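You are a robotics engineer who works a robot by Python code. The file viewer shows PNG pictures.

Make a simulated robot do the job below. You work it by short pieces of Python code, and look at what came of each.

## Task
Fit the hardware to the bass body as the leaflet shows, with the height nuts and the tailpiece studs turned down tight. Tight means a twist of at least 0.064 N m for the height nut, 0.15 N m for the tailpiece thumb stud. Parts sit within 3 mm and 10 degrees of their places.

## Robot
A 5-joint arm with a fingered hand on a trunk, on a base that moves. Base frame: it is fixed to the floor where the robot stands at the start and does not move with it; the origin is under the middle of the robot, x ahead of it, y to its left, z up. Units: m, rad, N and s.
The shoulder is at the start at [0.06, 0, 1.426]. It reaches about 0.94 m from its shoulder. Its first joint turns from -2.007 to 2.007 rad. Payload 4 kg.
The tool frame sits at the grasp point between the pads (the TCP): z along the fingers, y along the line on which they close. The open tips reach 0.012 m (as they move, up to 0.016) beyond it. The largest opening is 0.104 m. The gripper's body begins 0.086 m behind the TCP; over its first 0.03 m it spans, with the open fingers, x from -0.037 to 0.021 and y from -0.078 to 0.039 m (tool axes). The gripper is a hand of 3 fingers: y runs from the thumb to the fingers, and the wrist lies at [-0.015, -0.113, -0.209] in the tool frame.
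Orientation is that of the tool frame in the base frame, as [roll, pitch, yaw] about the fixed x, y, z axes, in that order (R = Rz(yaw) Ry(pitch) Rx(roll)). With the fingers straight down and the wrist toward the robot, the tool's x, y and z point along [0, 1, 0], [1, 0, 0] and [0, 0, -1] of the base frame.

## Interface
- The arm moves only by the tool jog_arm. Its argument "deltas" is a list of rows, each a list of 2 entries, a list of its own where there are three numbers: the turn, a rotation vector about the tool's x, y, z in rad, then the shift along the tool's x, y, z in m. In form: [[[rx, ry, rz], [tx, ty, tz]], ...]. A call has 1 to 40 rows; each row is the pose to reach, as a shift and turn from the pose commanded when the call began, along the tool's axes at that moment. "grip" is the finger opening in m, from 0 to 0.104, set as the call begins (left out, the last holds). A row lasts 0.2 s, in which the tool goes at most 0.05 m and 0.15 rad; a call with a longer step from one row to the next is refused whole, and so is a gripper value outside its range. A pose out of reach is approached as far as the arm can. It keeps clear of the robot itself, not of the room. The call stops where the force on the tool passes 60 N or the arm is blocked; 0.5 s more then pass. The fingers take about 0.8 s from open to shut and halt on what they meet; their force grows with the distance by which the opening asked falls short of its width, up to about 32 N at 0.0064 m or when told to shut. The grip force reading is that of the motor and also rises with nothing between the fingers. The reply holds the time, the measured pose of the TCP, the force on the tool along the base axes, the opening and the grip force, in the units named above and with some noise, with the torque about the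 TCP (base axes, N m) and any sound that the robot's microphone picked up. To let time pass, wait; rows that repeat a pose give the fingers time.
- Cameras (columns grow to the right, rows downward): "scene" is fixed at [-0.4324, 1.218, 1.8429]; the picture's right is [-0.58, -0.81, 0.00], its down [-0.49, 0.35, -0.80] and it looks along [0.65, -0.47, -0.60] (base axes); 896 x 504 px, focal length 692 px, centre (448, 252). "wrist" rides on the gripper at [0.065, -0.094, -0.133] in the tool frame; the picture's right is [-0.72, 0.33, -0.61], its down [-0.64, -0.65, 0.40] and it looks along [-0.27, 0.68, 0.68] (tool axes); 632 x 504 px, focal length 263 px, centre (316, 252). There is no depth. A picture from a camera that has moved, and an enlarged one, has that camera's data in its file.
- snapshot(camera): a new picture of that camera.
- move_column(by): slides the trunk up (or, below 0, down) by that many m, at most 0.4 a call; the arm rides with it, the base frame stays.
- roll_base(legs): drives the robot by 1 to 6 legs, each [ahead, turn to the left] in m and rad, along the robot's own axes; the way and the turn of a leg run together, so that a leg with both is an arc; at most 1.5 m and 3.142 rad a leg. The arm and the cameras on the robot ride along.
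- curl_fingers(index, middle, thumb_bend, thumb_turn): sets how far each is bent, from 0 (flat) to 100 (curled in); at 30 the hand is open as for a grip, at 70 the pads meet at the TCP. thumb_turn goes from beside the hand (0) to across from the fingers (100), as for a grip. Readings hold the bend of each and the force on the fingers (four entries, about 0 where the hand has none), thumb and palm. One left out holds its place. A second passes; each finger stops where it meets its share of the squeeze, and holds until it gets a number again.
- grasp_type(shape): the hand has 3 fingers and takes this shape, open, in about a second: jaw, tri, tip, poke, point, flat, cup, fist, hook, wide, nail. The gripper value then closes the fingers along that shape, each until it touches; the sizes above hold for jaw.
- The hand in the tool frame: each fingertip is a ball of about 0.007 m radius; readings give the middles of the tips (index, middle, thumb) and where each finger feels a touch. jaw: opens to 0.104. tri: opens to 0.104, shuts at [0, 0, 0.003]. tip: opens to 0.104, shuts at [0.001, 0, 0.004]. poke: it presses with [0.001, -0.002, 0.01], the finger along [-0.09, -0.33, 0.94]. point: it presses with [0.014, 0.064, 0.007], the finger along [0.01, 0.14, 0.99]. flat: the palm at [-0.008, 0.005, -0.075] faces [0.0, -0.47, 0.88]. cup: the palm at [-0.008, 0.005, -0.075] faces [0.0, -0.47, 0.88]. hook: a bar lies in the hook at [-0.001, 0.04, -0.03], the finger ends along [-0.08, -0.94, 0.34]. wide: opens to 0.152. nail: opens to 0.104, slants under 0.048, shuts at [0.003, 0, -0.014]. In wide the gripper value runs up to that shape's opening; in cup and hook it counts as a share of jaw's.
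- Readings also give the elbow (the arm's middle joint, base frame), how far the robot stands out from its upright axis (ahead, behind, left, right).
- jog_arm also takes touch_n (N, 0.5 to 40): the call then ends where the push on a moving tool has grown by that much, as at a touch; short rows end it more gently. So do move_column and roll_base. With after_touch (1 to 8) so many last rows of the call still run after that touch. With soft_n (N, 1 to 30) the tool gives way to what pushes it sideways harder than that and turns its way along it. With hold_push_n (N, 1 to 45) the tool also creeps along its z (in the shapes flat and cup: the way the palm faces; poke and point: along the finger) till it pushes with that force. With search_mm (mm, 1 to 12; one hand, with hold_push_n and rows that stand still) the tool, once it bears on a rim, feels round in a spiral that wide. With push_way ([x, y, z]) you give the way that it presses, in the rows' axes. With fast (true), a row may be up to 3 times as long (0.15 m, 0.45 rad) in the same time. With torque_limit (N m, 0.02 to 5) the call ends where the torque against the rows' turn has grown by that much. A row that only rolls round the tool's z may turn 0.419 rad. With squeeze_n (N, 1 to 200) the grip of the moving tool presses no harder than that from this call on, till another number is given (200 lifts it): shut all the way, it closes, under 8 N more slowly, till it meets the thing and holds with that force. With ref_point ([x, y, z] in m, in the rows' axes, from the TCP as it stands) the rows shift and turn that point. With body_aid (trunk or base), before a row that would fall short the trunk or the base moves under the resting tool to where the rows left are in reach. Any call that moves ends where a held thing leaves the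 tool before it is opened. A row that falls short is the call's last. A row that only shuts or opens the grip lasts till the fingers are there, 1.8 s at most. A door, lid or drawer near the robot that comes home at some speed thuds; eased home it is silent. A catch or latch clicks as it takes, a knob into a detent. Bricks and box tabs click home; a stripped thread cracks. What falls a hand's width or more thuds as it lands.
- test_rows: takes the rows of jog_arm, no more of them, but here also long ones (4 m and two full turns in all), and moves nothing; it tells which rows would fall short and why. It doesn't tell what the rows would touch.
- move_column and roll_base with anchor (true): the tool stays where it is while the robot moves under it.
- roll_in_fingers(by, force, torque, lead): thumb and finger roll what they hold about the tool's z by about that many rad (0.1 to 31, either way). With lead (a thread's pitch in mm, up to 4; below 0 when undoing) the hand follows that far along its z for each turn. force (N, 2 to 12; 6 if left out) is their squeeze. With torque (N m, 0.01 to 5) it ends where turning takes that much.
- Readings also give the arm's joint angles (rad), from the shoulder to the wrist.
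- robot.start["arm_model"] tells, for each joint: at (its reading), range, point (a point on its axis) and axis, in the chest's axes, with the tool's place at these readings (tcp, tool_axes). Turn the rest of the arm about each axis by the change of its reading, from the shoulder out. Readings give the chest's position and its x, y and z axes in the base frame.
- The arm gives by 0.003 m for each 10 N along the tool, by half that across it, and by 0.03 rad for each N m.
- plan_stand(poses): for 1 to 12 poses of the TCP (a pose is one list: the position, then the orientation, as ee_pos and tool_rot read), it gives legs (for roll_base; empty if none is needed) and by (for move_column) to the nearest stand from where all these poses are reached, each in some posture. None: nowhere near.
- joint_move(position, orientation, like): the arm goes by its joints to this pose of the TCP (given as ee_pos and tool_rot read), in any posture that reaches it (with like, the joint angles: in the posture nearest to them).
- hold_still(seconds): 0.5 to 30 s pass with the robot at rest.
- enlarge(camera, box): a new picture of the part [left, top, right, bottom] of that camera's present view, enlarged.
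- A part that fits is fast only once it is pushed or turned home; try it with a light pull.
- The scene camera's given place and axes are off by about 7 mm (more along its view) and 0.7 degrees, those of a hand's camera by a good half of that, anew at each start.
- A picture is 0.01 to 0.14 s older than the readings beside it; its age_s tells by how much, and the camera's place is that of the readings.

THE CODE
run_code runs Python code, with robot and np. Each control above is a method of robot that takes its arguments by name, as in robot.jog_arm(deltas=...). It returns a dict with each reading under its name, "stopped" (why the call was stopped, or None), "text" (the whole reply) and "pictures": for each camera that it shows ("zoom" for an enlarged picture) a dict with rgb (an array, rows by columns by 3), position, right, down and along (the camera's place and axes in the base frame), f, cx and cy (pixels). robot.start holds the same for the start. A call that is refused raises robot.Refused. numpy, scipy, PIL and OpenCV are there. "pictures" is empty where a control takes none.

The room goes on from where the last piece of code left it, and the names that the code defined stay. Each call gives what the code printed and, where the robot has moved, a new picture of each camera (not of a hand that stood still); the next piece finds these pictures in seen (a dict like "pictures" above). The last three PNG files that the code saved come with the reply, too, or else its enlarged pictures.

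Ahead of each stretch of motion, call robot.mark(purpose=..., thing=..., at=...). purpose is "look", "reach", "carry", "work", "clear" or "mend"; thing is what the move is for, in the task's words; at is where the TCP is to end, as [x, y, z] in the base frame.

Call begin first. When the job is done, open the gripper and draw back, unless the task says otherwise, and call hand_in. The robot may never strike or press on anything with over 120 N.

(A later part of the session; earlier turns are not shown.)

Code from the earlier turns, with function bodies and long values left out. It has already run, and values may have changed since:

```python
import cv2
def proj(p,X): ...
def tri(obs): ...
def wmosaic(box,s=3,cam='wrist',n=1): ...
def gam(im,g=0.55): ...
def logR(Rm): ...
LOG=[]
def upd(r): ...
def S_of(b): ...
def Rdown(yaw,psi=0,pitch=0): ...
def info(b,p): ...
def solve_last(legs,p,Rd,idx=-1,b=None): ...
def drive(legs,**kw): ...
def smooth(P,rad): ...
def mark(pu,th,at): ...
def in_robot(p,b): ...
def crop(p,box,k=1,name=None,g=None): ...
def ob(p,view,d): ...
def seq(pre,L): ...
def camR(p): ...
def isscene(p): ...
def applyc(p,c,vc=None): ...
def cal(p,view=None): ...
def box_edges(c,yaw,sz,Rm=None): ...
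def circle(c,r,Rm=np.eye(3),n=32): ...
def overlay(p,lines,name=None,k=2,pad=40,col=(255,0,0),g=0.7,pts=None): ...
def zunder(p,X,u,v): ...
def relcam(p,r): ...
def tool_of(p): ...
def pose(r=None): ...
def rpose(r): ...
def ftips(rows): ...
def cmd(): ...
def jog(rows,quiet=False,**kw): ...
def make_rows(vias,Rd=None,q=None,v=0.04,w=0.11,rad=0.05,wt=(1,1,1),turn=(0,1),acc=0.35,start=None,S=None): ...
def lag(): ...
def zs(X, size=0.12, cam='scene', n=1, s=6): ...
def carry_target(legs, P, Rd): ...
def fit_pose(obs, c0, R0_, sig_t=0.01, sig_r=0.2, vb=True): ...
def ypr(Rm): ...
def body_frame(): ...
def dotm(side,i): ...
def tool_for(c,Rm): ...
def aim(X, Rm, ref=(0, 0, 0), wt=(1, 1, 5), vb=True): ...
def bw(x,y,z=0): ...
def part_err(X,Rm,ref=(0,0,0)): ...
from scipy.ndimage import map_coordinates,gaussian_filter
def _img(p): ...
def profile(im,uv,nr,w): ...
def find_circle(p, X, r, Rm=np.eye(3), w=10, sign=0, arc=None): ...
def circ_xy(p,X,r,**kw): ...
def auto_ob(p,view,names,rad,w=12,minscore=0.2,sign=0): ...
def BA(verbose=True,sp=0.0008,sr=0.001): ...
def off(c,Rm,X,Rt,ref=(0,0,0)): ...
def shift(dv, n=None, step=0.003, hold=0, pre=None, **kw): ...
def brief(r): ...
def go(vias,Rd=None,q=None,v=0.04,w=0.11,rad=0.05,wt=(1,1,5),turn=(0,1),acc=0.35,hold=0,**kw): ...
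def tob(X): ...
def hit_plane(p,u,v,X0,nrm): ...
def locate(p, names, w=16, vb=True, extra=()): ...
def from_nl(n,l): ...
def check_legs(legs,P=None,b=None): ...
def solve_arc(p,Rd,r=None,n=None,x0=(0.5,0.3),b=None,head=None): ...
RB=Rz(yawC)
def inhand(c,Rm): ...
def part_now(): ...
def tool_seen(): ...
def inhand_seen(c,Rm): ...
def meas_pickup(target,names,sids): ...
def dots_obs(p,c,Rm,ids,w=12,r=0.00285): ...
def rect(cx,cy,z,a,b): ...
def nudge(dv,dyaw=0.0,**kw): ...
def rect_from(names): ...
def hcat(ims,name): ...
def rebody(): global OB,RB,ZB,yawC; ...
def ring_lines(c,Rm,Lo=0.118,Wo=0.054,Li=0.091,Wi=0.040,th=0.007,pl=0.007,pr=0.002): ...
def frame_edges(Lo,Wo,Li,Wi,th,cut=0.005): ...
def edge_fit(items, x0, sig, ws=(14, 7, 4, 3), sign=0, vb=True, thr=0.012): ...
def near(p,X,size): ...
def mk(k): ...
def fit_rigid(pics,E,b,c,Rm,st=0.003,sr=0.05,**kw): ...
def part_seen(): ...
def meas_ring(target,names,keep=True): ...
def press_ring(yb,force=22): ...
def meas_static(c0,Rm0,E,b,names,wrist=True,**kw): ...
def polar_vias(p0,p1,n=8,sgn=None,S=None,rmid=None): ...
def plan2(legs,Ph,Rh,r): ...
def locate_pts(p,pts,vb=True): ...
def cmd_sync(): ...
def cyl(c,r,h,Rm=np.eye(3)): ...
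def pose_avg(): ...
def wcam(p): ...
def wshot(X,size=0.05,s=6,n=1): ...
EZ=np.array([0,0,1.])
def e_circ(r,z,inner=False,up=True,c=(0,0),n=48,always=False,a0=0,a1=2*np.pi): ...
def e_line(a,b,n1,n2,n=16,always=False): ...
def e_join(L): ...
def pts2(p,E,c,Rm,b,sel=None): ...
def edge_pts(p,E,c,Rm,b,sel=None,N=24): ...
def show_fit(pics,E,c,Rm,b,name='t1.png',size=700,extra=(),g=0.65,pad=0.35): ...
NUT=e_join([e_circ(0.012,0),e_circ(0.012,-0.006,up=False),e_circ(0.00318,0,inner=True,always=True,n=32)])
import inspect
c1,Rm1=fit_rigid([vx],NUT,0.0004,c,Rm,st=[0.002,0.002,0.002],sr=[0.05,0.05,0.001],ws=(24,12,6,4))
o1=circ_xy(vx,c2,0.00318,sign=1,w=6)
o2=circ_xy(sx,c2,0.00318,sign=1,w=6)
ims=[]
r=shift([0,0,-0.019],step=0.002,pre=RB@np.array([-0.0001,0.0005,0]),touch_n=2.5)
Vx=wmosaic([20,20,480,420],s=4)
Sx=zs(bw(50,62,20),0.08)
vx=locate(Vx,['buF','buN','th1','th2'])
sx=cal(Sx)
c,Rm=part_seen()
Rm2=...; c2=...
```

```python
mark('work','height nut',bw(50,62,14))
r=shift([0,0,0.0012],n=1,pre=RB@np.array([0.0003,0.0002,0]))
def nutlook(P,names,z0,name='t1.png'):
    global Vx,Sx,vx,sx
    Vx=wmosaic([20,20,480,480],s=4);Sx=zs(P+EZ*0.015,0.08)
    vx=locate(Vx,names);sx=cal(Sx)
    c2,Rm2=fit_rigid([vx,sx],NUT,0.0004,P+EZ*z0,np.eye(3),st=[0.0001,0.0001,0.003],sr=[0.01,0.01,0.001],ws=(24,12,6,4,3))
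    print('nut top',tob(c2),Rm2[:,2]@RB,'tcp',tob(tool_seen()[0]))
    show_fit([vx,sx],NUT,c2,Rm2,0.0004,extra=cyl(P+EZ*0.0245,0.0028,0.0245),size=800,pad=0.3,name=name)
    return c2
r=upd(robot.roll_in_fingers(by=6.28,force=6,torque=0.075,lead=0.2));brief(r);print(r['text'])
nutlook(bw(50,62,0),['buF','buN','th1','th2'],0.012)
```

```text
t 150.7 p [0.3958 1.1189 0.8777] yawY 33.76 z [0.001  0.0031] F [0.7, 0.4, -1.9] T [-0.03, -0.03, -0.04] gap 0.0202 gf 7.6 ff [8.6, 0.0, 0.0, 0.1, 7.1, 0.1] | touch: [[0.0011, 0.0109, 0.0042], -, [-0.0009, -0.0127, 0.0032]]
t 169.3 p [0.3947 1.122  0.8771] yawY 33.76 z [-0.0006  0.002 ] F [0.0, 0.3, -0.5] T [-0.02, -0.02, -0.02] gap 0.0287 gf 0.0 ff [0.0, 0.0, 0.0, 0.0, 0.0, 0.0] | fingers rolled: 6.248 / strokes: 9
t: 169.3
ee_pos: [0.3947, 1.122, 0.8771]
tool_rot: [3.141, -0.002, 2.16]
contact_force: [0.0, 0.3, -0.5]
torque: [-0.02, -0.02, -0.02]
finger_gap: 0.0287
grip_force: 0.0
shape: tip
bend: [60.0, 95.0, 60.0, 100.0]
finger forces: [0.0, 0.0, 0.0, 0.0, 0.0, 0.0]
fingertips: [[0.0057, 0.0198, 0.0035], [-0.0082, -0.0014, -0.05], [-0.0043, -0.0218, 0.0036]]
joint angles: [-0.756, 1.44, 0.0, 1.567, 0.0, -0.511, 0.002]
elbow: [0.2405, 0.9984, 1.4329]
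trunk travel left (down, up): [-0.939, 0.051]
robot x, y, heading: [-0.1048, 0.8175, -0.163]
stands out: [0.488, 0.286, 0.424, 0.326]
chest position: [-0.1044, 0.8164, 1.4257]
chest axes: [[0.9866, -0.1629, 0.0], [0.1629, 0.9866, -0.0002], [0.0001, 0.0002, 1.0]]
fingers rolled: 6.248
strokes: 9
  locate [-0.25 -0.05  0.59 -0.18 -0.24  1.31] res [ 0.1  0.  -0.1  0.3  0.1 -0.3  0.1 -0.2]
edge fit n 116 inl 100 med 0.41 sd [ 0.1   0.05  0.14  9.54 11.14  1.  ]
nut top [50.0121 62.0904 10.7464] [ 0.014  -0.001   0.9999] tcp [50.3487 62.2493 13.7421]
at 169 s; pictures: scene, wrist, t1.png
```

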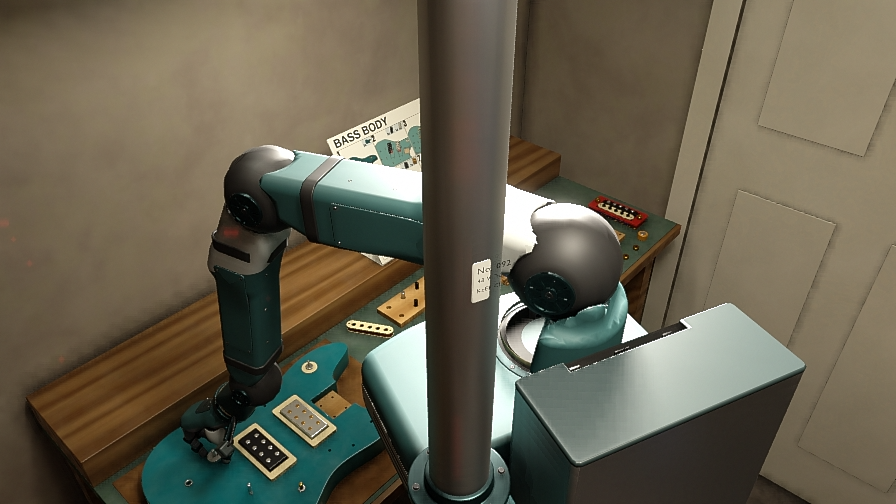

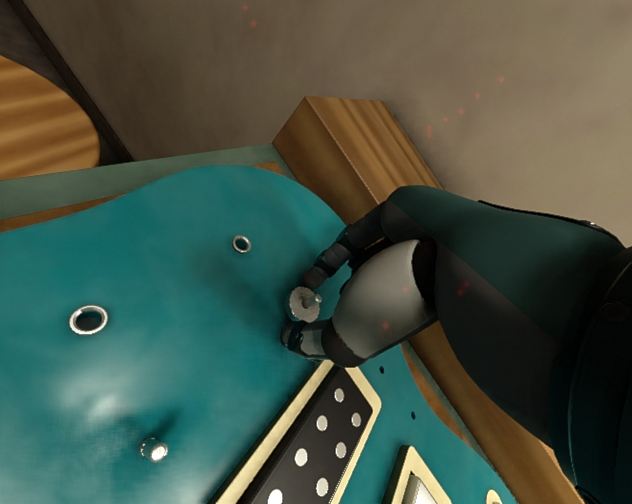

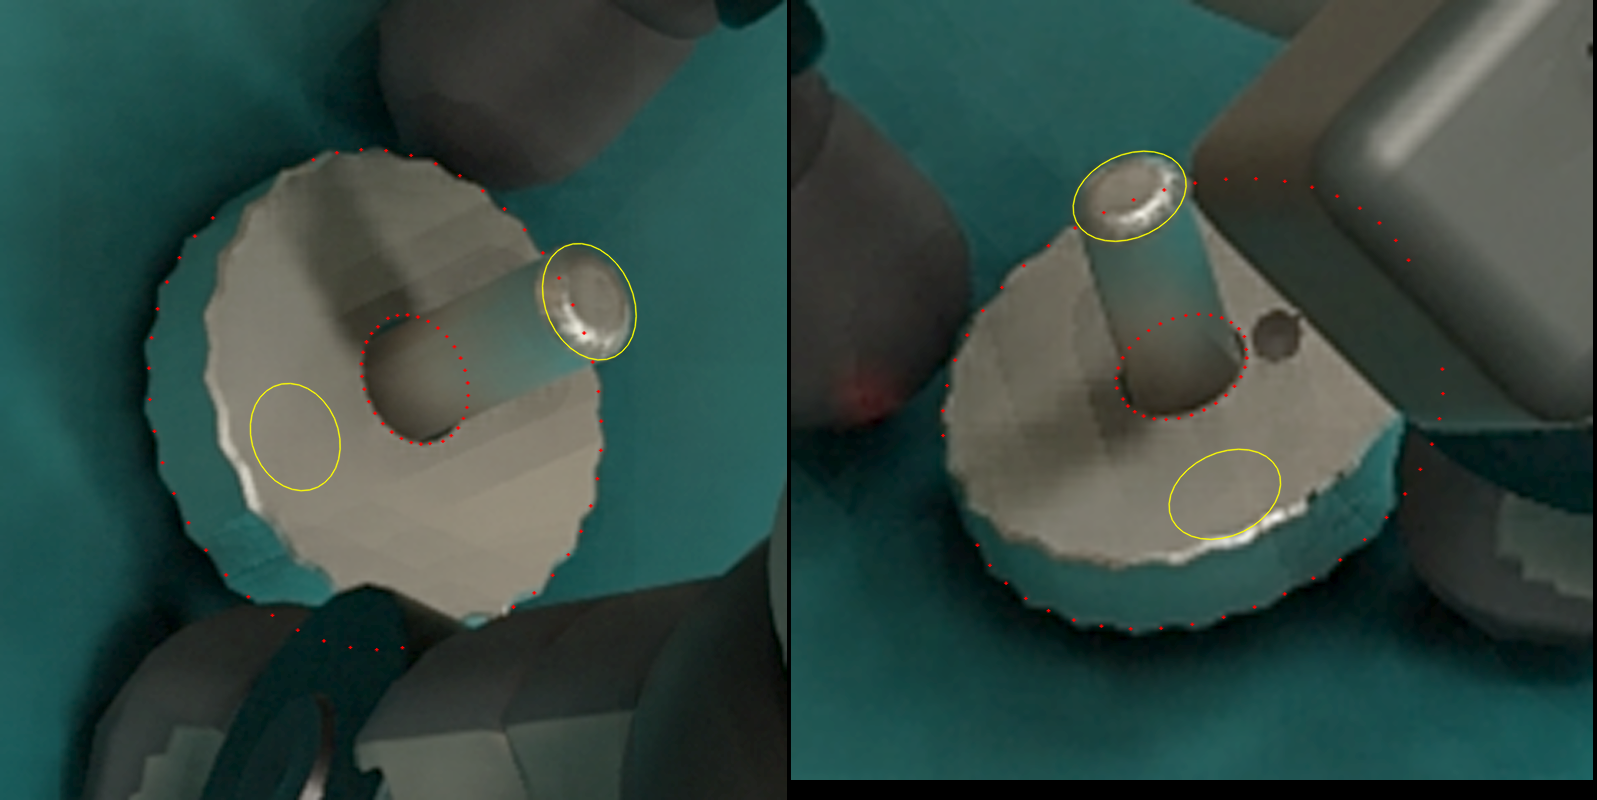

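```python
r=upd(robot.roll_in_fingers(by=18.85,force=6,torque=0.075,lead=0.15));brief(r);print(r['fingertips'])
nutlook(bw(50,62,0),['buF','buN','th1','th2'],0.008)
```

```text
t 226.7 p [0.3942 1.1222 0.8767] yawY 33.87 z [-0.0035 -0.0012] F [-0.6, 0.2, -0.5] T [0.04, -0.01, -0.01] gap 0.0259 gf 0.1 ff [0.1, 0.0, 0.0, 0.1, 0.0, 0.1] | mean force: [-0.48, -0.5, -0.05] / fingers rolled: 18.815 / strokes: 28
[[0.0067, 0.0183, 0.0033], [-0.0095, -0.0033, -0.051], [-0.0095, -0.0196, 0.0033]]
  locate [ 0.67  0.39  0.6  -0.02 -0.21 -0.42] res [-0.2  0.   0.1 -0.2  0.   0.1  0.1  0.1]
edge fit n 79 inl 51 med 0.69 sd [ 0.61  0.08  0.75 18.77 10.61  1.  ]
nut top [51.8522 61.0086  9.1247] [ 0.2549 -0.054   0.9655] tcp [49.8479 62.5383 13.4323]
at 227 s; pictures: scene, wrist, t1.png
```

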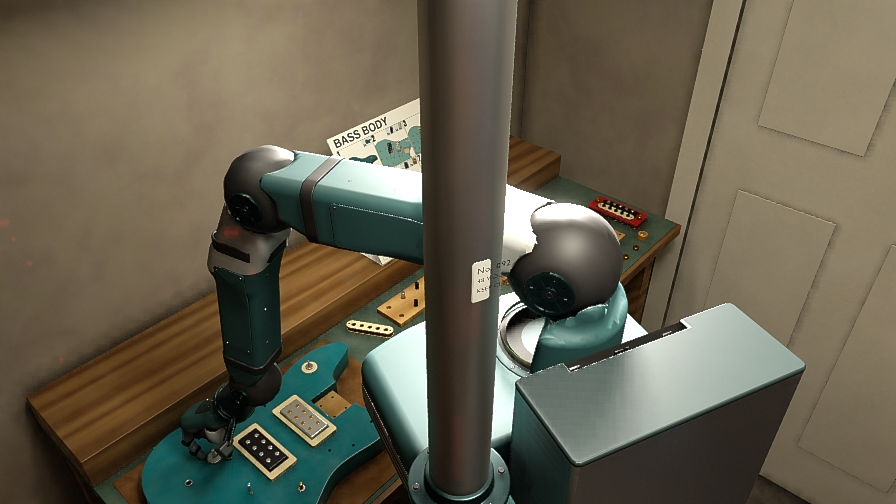

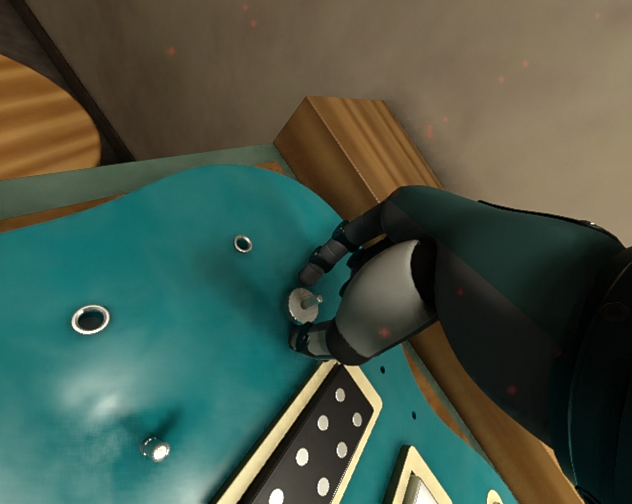

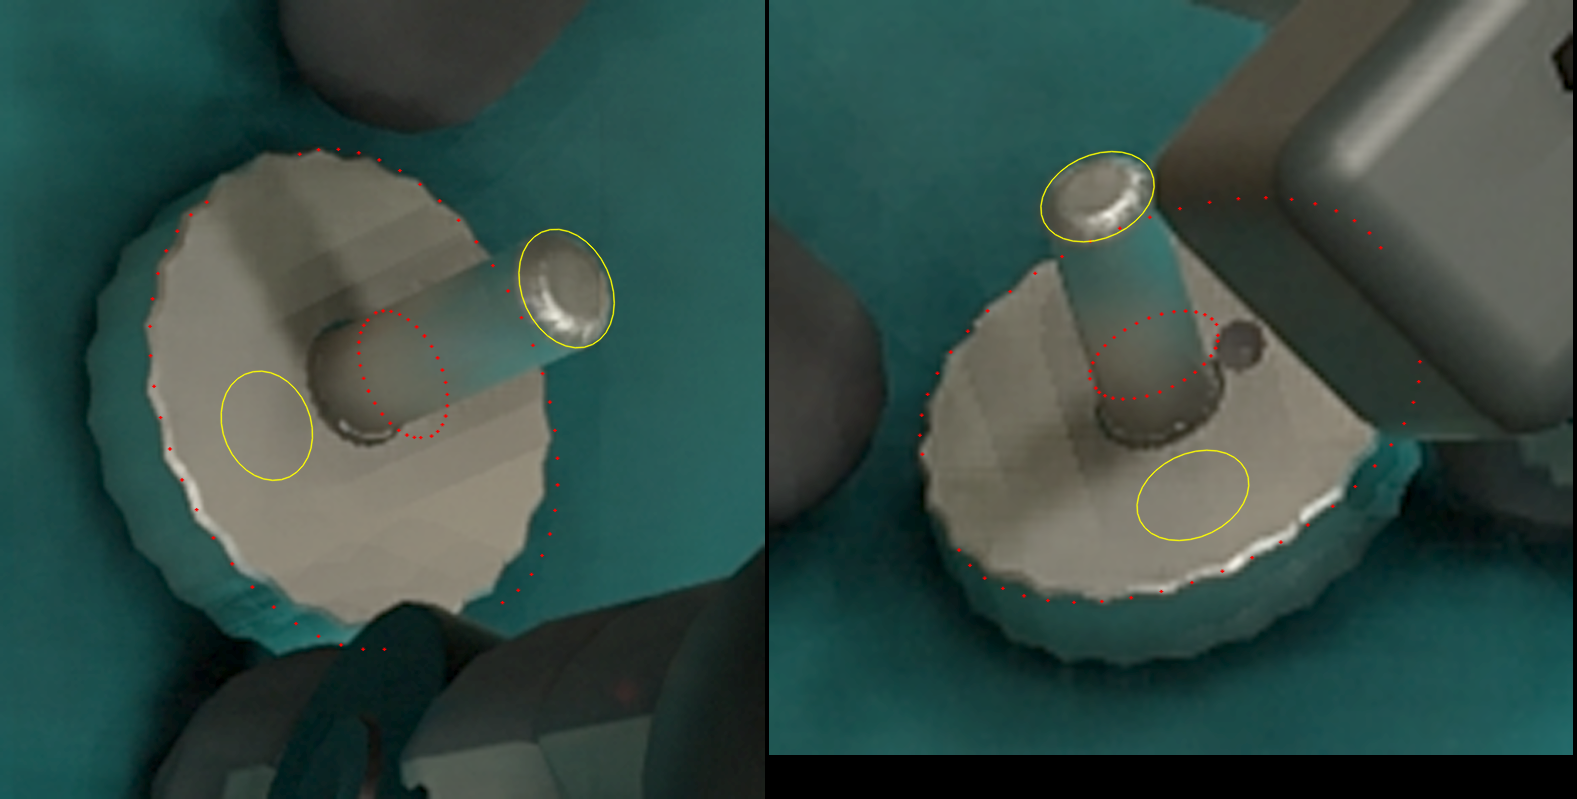

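```python
def zscan(pics,E,P,zs_,b=0.0004):
    sc=[]
    ims=[gaussian_filter((p['rgb']/255.)**0.7,(1.0,1.0,0)) for p in pics]
    for z in zs_:
        s=0
        for p,im in zip(pics,ims):
            uv,nn,sel=edge_pts(p,E,P+EZ*z,np.eye(3),b)
            a=np.stack([map_coordinates(im[...,i],[(uv+nn)[:,1]-.5,(uv+nn)[:,0]-.5],order=1)-map_coordinates(im[...,i],[(uv-nn)[:,1]-.5,(uv-nn)[:,0]-.5],order=1) for i in range(3)],-1)
            s+=np.sqrt(np.linalg.norm(a,axis=1)).mean()
        sc.append(s)
    return zs_[int(np.argmax(sc))],np.array(sc)
def nutlook(P,names,z0=None,name='t1.png',new=True,E=None):
    global Vx,Sx,vx,sx
    E=NUT if E is None else E
    if new:
        Vx=wmosaic([20,20,480,480],s=4);Sx=zs(P+EZ*0.015,0.08)
    vx=locate(Vx,names);sx=cal(Sx)
    Z=np.arange(0.003,0.02,0.0001) if z0 is None else z0+np.arange(-0.006,0.006,0.0001)
    z,_=zscan([vx],E,P,Z);z2,_=zscan([sx],E,P,Z)
    print('top z mm wrist',z*1000,'scene',z2*1000,'tcp',tob(tool_seen()[0]))
    show_fit([vx,sx],E,P+EZ*z,np.eye(3),0.0004,size=700,pad=0.3,name=name)
    return z
nutlook(bw(50,62,0),['buF','buN','th1','th2'],new=False)
```

```text
locate [ 0.67  0.39  0.6  -0.02 -0.21 -0.42] res [-0.2  0.   0.1 -0.2  0.   0.1  0.1  0.1]
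top z mm wrist 8.099999999999993 scene 8.199999999999992 tcp [49.8479 62.5383 13.4323]
at 227 s; pictures: t1.png
```

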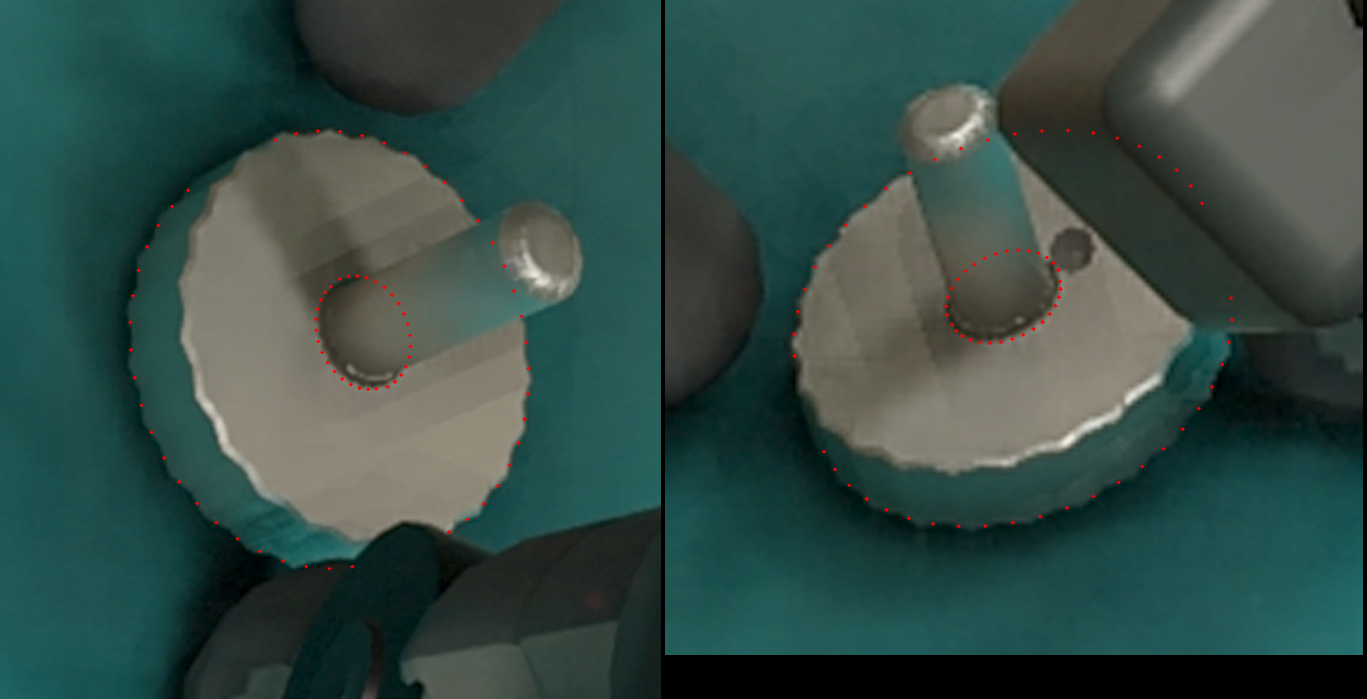

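```python
r=upd(robot.roll_in_fingers(by=18.85,force=7,torque=0.08,lead=0.15));brief(r);print(r['fingertips'])
nutlook(bw(50,62,0),['buF','buN','th1','th2'])
```

```text
t 288.3 p [0.3936 1.1212 0.8771] yawY 33.87 z [-0.003 -0.002] F [-0.7, 0.3, 0.2] T [0.01, 0.01, 0.0] gap 0.0280 gf 0.0 ff [0.1, 0.0, 0.0, 0.0, 0.6, 0.0] | mean force: [-0.89, -1.1, 1.15] / touch: [-, -, [-0.0004, -0.0118, 0.0039]] / fingers rolled: 16.633 / strokes: 30
[[-0.0008, 0.0216, 0.0026], [-0.0095, -0.0033, -0.051], [-0.0008, -0.0184, 0.0018]]
  locate [ 0.97  0.59  0.54 -0.02 -0.24 -0.41] res [-0.2  0.   0.1 -0.2 -0.1  0.1  0.2  0.1]
top z mm wrist 8.199999999999992 scene 8.099999999999993 tcp [50.0424 62.5663 13.1568]
at 288 s; pictures: scene, wrist, t1.png
```

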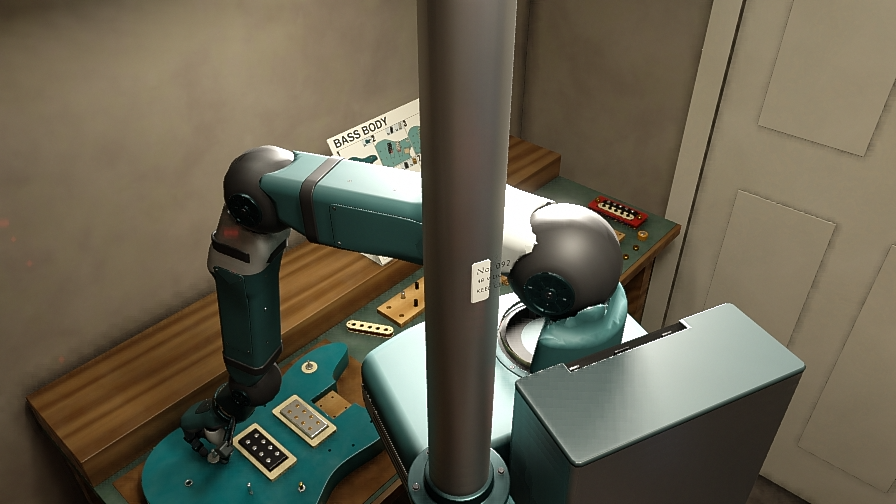

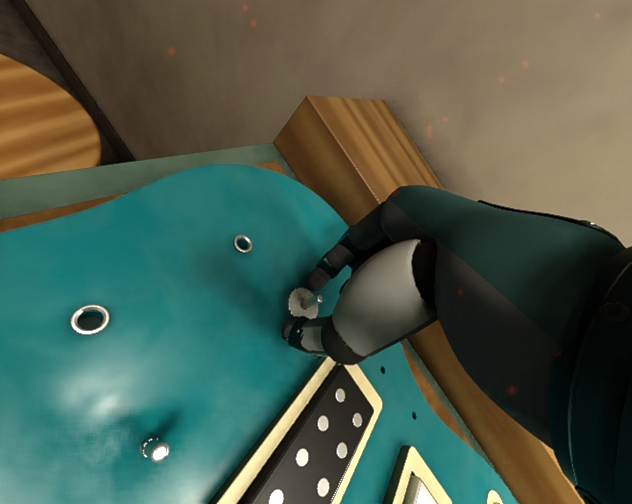

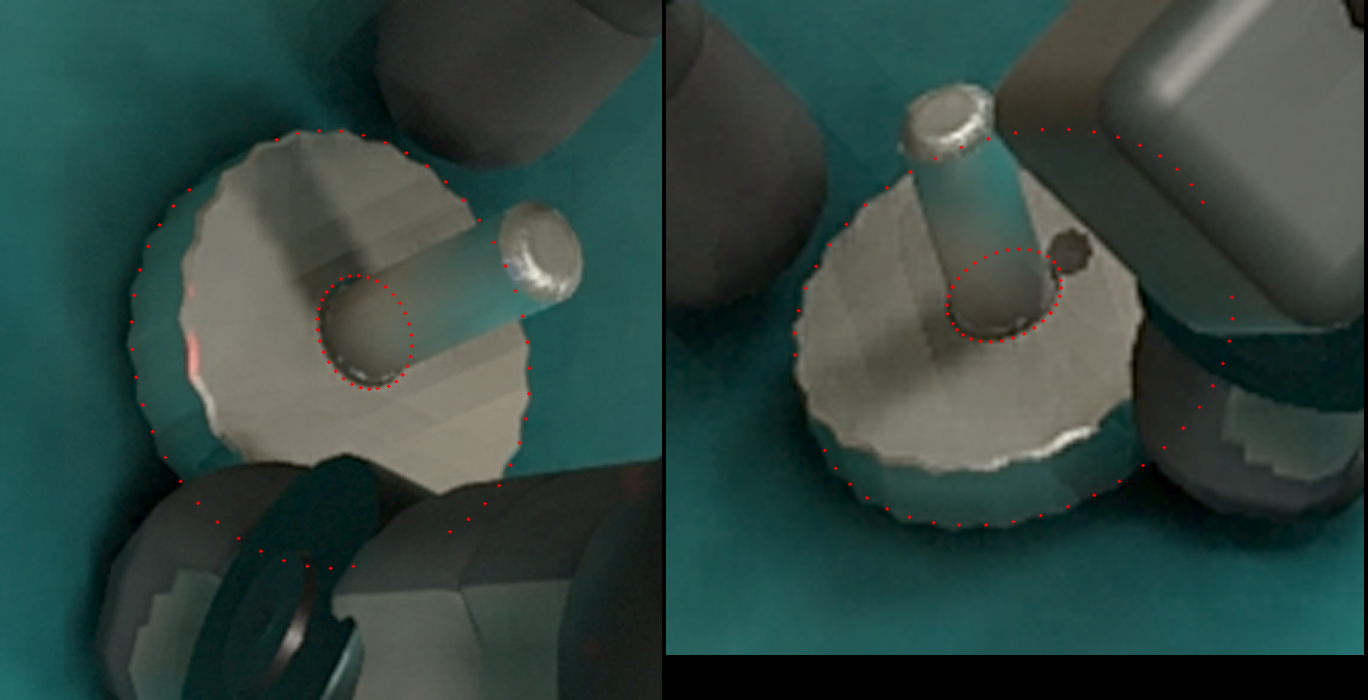

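```python
T=np.array([l['torque'] for l in LOG if 'torque' in l and np.linalg.norm(l['contact_force'])<1.2]);print(len(T),T.mean(0),T.std(0))
Z0_=[[0,0,0],[0,0,0]]
r=jog([Z0_]*4,grip=0.0,squeeze_n=12);print(r['fingertips'])
```

```text
50 [ 0.0046 -0.0068 -0.0042] [0.0201 0.0322 0.0241]
t 290.4 p [0.3955 1.1208 0.8813] yawY 33.76 z [ 0.001  -0.0005] F [0.5, 0.1, 7.3] T [-0.02, 0.05, -0.01] gap 0.0183 gf 12.6 ff [9.8, 0.1, 0.0, 0.0, 12.9, 0.0] | mean force: [0.88, -0.2, 3.64] / touch: [[-0.0006, 0.0099, 0.0086], -, [-0.0007, -0.0127, 0.01]]
[[0.0005, 0.0093, 0.0019], [-0.0086, -0.0019, -0.0579], [-0.0005, -0.012, 0.0]]
at 290 s; pictures: scene, wrist
```

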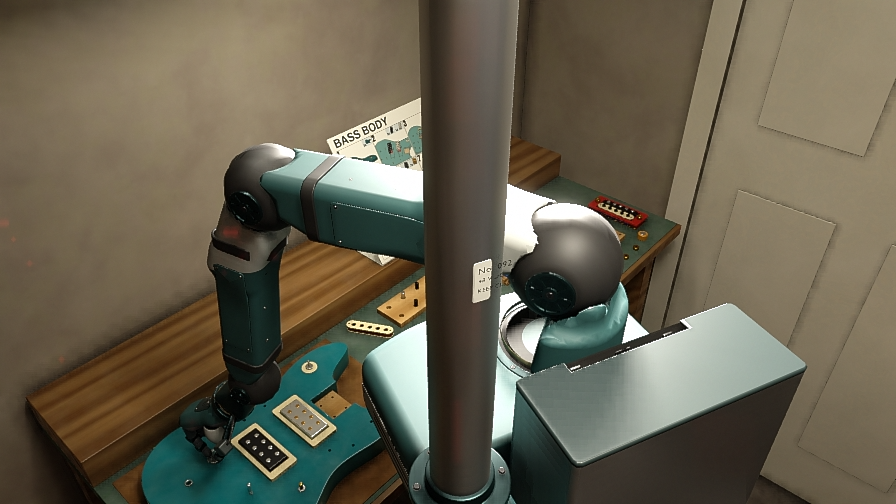

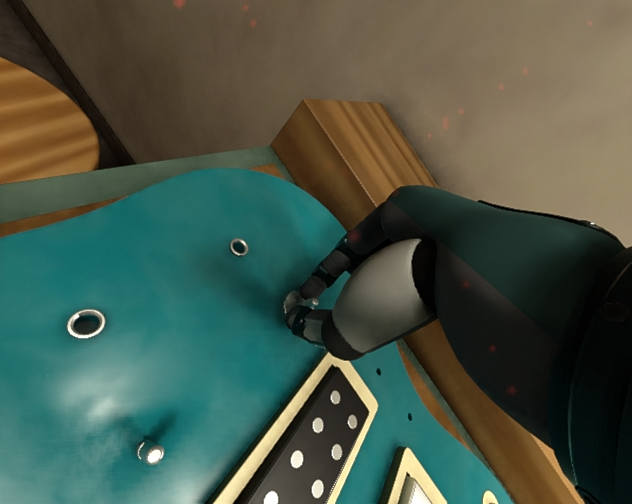

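```python
mark('mend','height nut',bw(50,62,22))
r=shift([0,0,0.012],n=3,grip=0.036,squeeze_n=200)
r=upd(robot.grasp_type(shape='nail'));brief(r);print(r['fingertips'])
r=jog([Z0_]*1,grip=0.034);print(r['fingertips'],r['text'])
print(tob(pose()[0]))
Vn=wmosaic([220,200,420,400],s=5);Sn=zs(bw(50,62,25),0.12)
hcat([gam(Vn['rgb'],0.6),gam(Sn['rgb'],0.6)],'t1.png')
```

```text
t 291.5 p [0.3949 1.1208 0.8896] yawY 33.93 z [0.0003 0.0002] F [0.4, -0.3, 0.5] T [0.0, 0.0, 0.01] gap 0.0344 gf 0.1 ff [0.0, 0.0, 0.0, 0.0, 0.0, 0.0] | 
t 292.4 p [0.3948 1.1207 0.8893] yawY 33.93 z [0.0003 0.0002] F [-0.5, 0.4, -0.2] T [-0.01, 0.03, 0.0] gap 0.0974 gf 0.0 ff [0.0, 0.0, 0.0, 0.0, 0.0, 0.1] | 
[[-0.0006, 0.0578, 0.0017], [-0.0087, -0.0044, -0.047], [0.0004, -0.0582, 0.0025]]
t 294.1 p [0.3948 1.1207 0.8893] yawY 33.93 z [0.0003 0.0002] F [0.8, 0.8, -0.1] T [0.06, 0.0, 0.02] gap 0.0334 gf 0.1 ff [0.0, 0.0, 0.1, 0.0, 0.0, 0.0] | mean force: [-0.21, 0.02, 0.06]
[[0.002, 0.0231, -0.0143], [-0.0087, -0.0044, -0.047], [0.0012, -0.0255, -0.0149]] t: 294.1
ee_pos: [0.3948, 1.1207, 0.8893]
tool_rot: [-3.142, 0.0, 2.163]
contact_force: [0.8, 0.8, -0.1]
mean force: [-0.21, 0.02, 0.06]
torque: [0.06, 0.0, 0.02]
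finger_gap: 0.0334
grip_force: 0.1
shape: nail
bend: [69.0, 93.0, 49.0, 100.0]
finger forces: [0.0, 0.0, 0.1, 0.0, 0.0, 0.0]
fingertips: [[0.002, 0.0231, -0.0143], [-0.0087, -0.0044, -0.047], [0.0012, -0.0255, -0.0149]]
joint angles: [-0.756, 1.403, 0.0, 1.602, 0.0, -0.508, 0.0]
elbow: [0.2385, 0.9971, 1.4459]
joints allow a turn about the tool's z of: [0.0, 0.0]
trunk travel left (down, up): [-0.939, 0.051]
robot x, y, heading: [-0.1048, 0.8175, -0.163]
stands out: [0.494, 0.286, 0.432, 0.326]
chest position: [-0.1044, 0.8164, 1.4257]
chest axes: [[0.9866, -0.1629, 0.0], [0.1629, 0.9866, -0.0002], [0.0001, 0.0002, 1.0]]
[49.7202 61.4763 26.2915]
at 294 s; pictures: scene, wrist, t1.png
```

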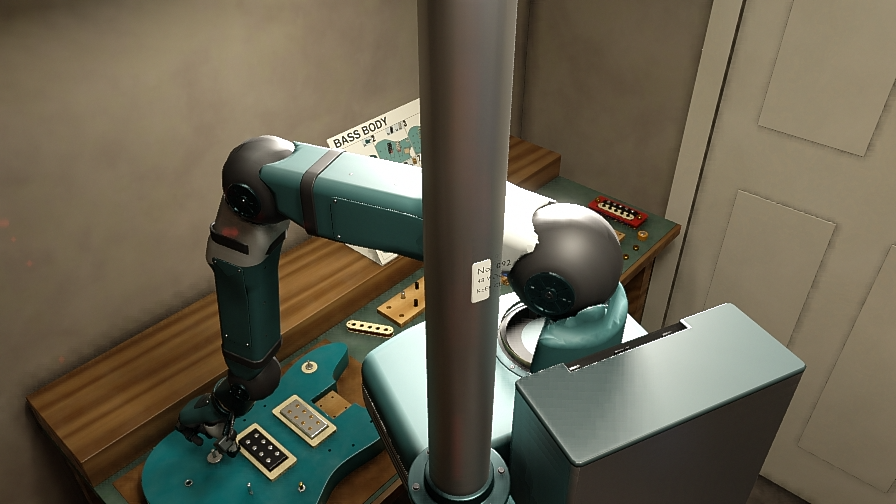

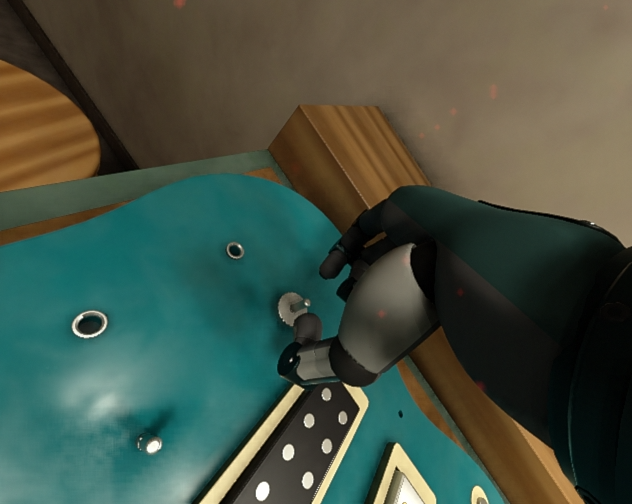

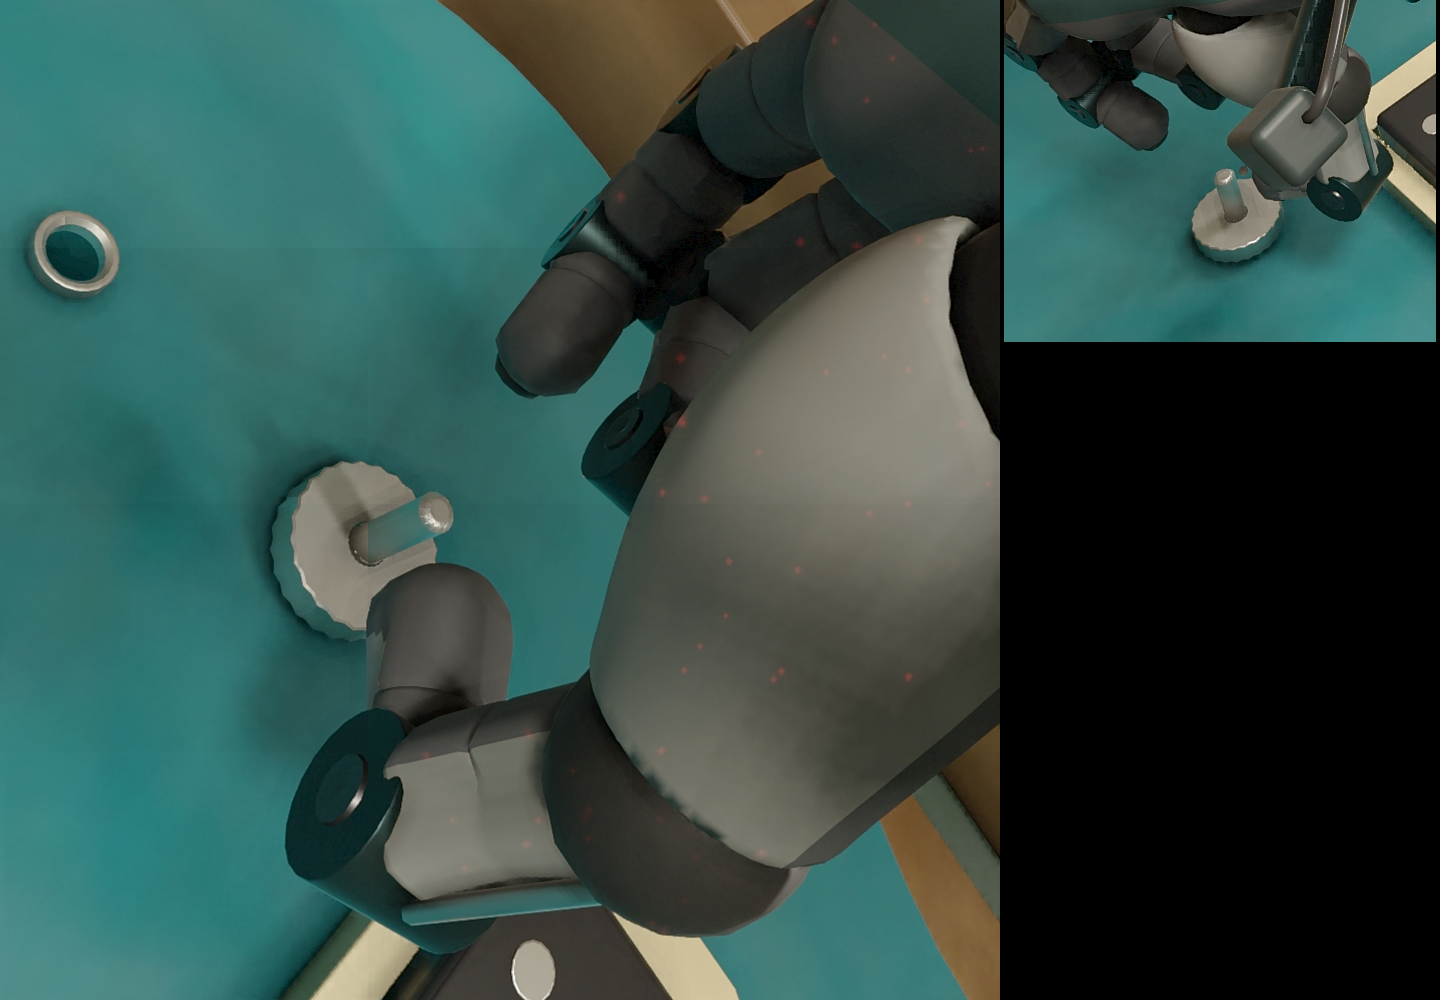

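```python
mark('reach','height nut',bw(50,62,-7))
p0,Rc=cmd()
mid=np.array([0.0016,-0.0012,0])
tgt=bw(50,62,0)-Rc@mid;d=tgt-tool_seen()[0];d=tgt-pose()[0]-RB@np.array([0.0005,0.0005,0]);d[2]=0;print(d)
r=go([p0+d+[0,0,-0.026]],v=0.012)
r=shift([0,0,-0.012],step=0.002,touch_n=2.0);print(r['fingertips'],tob(pose()[0]))
Vn=wmosaic([220,200,420,400],s=5);Sn=zs(bw(50,62,10),0.12)
hcat([gam(Vn['rgb'],0.6),cv2.resize(gam(Sn['rgb'],0.6),None,fx=2,fy=2)],'t1.png')
```

```text
[ 0.0017 -0.0007  0.    ]
t 295.4 p [0.3964 1.1213 0.8642] yawY 33.82 z [-0.0019 -0.0001] F [-1.2, 0.1, 0.4] T [0.04, 0.02, 0.0] gap 0.0338 gf 0.0 ff [0.0, 0.0, 0.1, 0.0, 0.1, 0.0] | 
t 296.8 p [0.3968 1.1206 0.8588] yawY 33.82 z [-0.0019 -0.0001] F [0.1, 0.1, -0.3] T [-0.02, -0.01, 0.01] gap 0.0335 gf 0.1 ff [0.4, 0.1, 0.0, 0.1, 0.0, 0.0] STOPPED: stopped in row 4: the force on the tool changed by as much as was asked; the commanded pose now lies on the row's line, as far along as the tool got | stopped in row 4: the force on the tool changed by as much as was asked; the commanded pose now lies on the row's line, as far along as the tool got
[[0.0022, 0.0243, -0.0136], [-0.0087, -0.0044, -0.047], [0.0012, -0.0255, -0.0149]] [50.9572 60.9989 -5.8683]
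at 297 s; pictures: scene, wrist, t1.png
```

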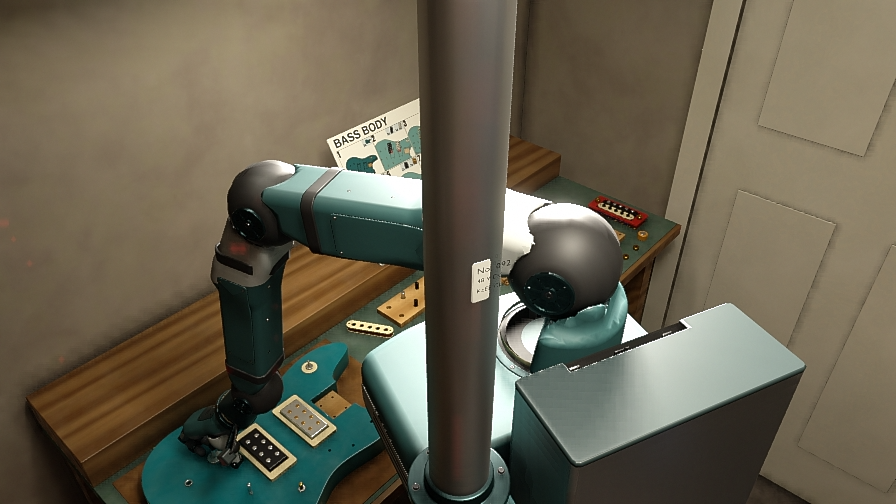

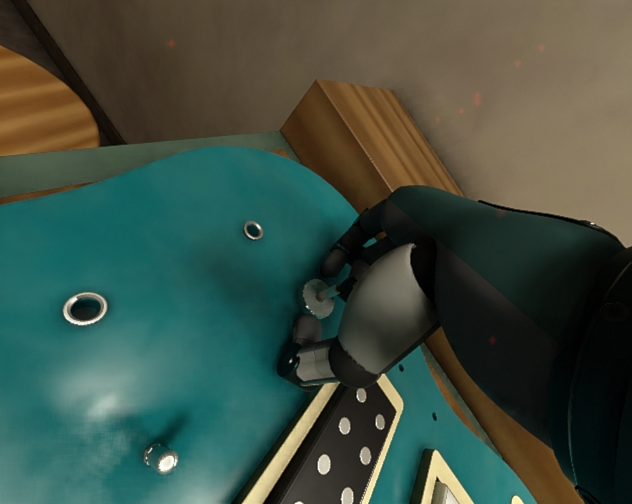

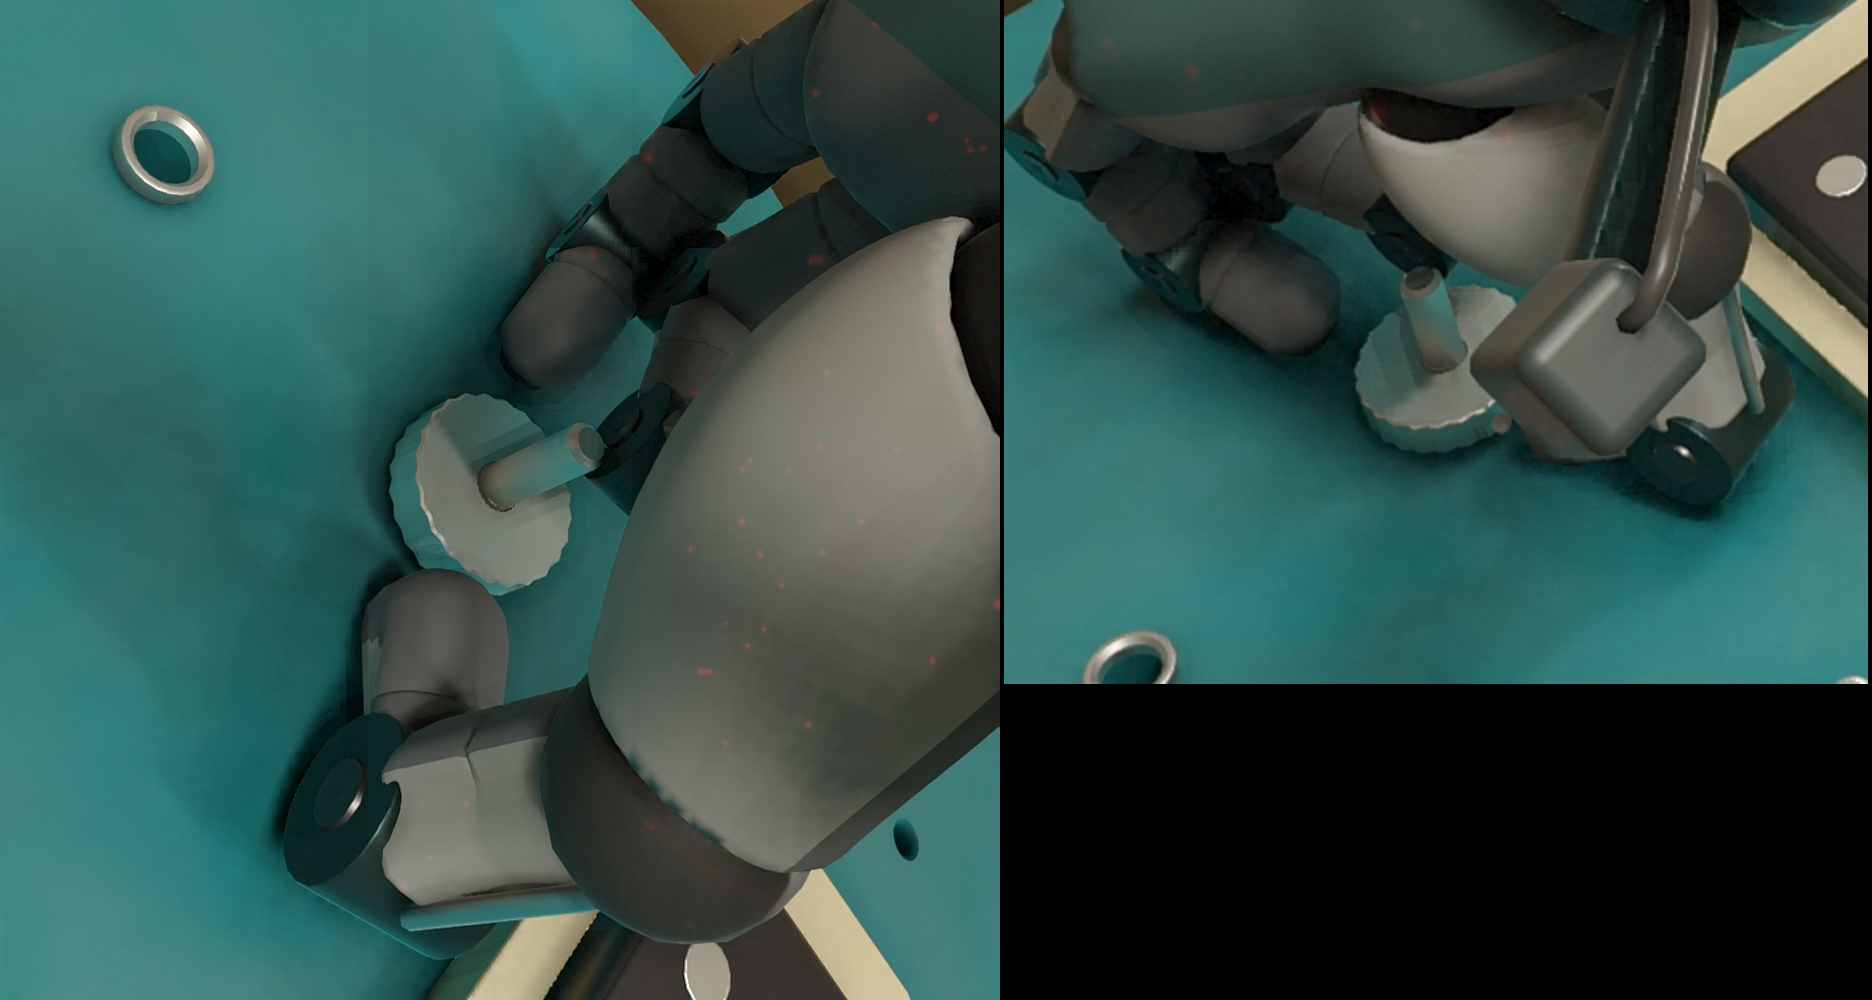

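```python
mark('work','height nut',bw(50,62,-7))
r=jog([Z0_]*4,grip=0.0,squeeze_n=8,hold_push_n=2);print(r['fingertips'],tob(pose()[0]))
Vn=wmosaic([220,200,420,400],s=5);Sn=zs(bw(50,62,10),0.12)
hcat([gam(Vn['rgb'],0.6),cv2.resize(gam(Sn['rgb'],0.6),None,fx=2,fy=2)],'t1.png')
```

```text
t 299.1 p [0.3959 1.1206 0.8586] yawY 33.82 z [-0.0019 -0.0001] F [-2.1, -3.2, 2.2] T [0.05, 0.03, 0.04] gap 0.0167 gf 7.8 ff [8.3, 0.0, 0.0, 0.0, 11.9, 0.0] | mean force: [-1.61, -2.13, 2.94] / touch: [[0.0026, 0.0101, -0.0129], -, [0.0018, -0.013, -0.0138]]
[[0.0018, 0.0147, -0.0125], [-0.0092, -0.0042, -0.0582], [0.0019, -0.0183, -0.0148]] [50.3064 61.0062 -5.4965]
at 299 s; pictures: scene, wrist, t1.png
```

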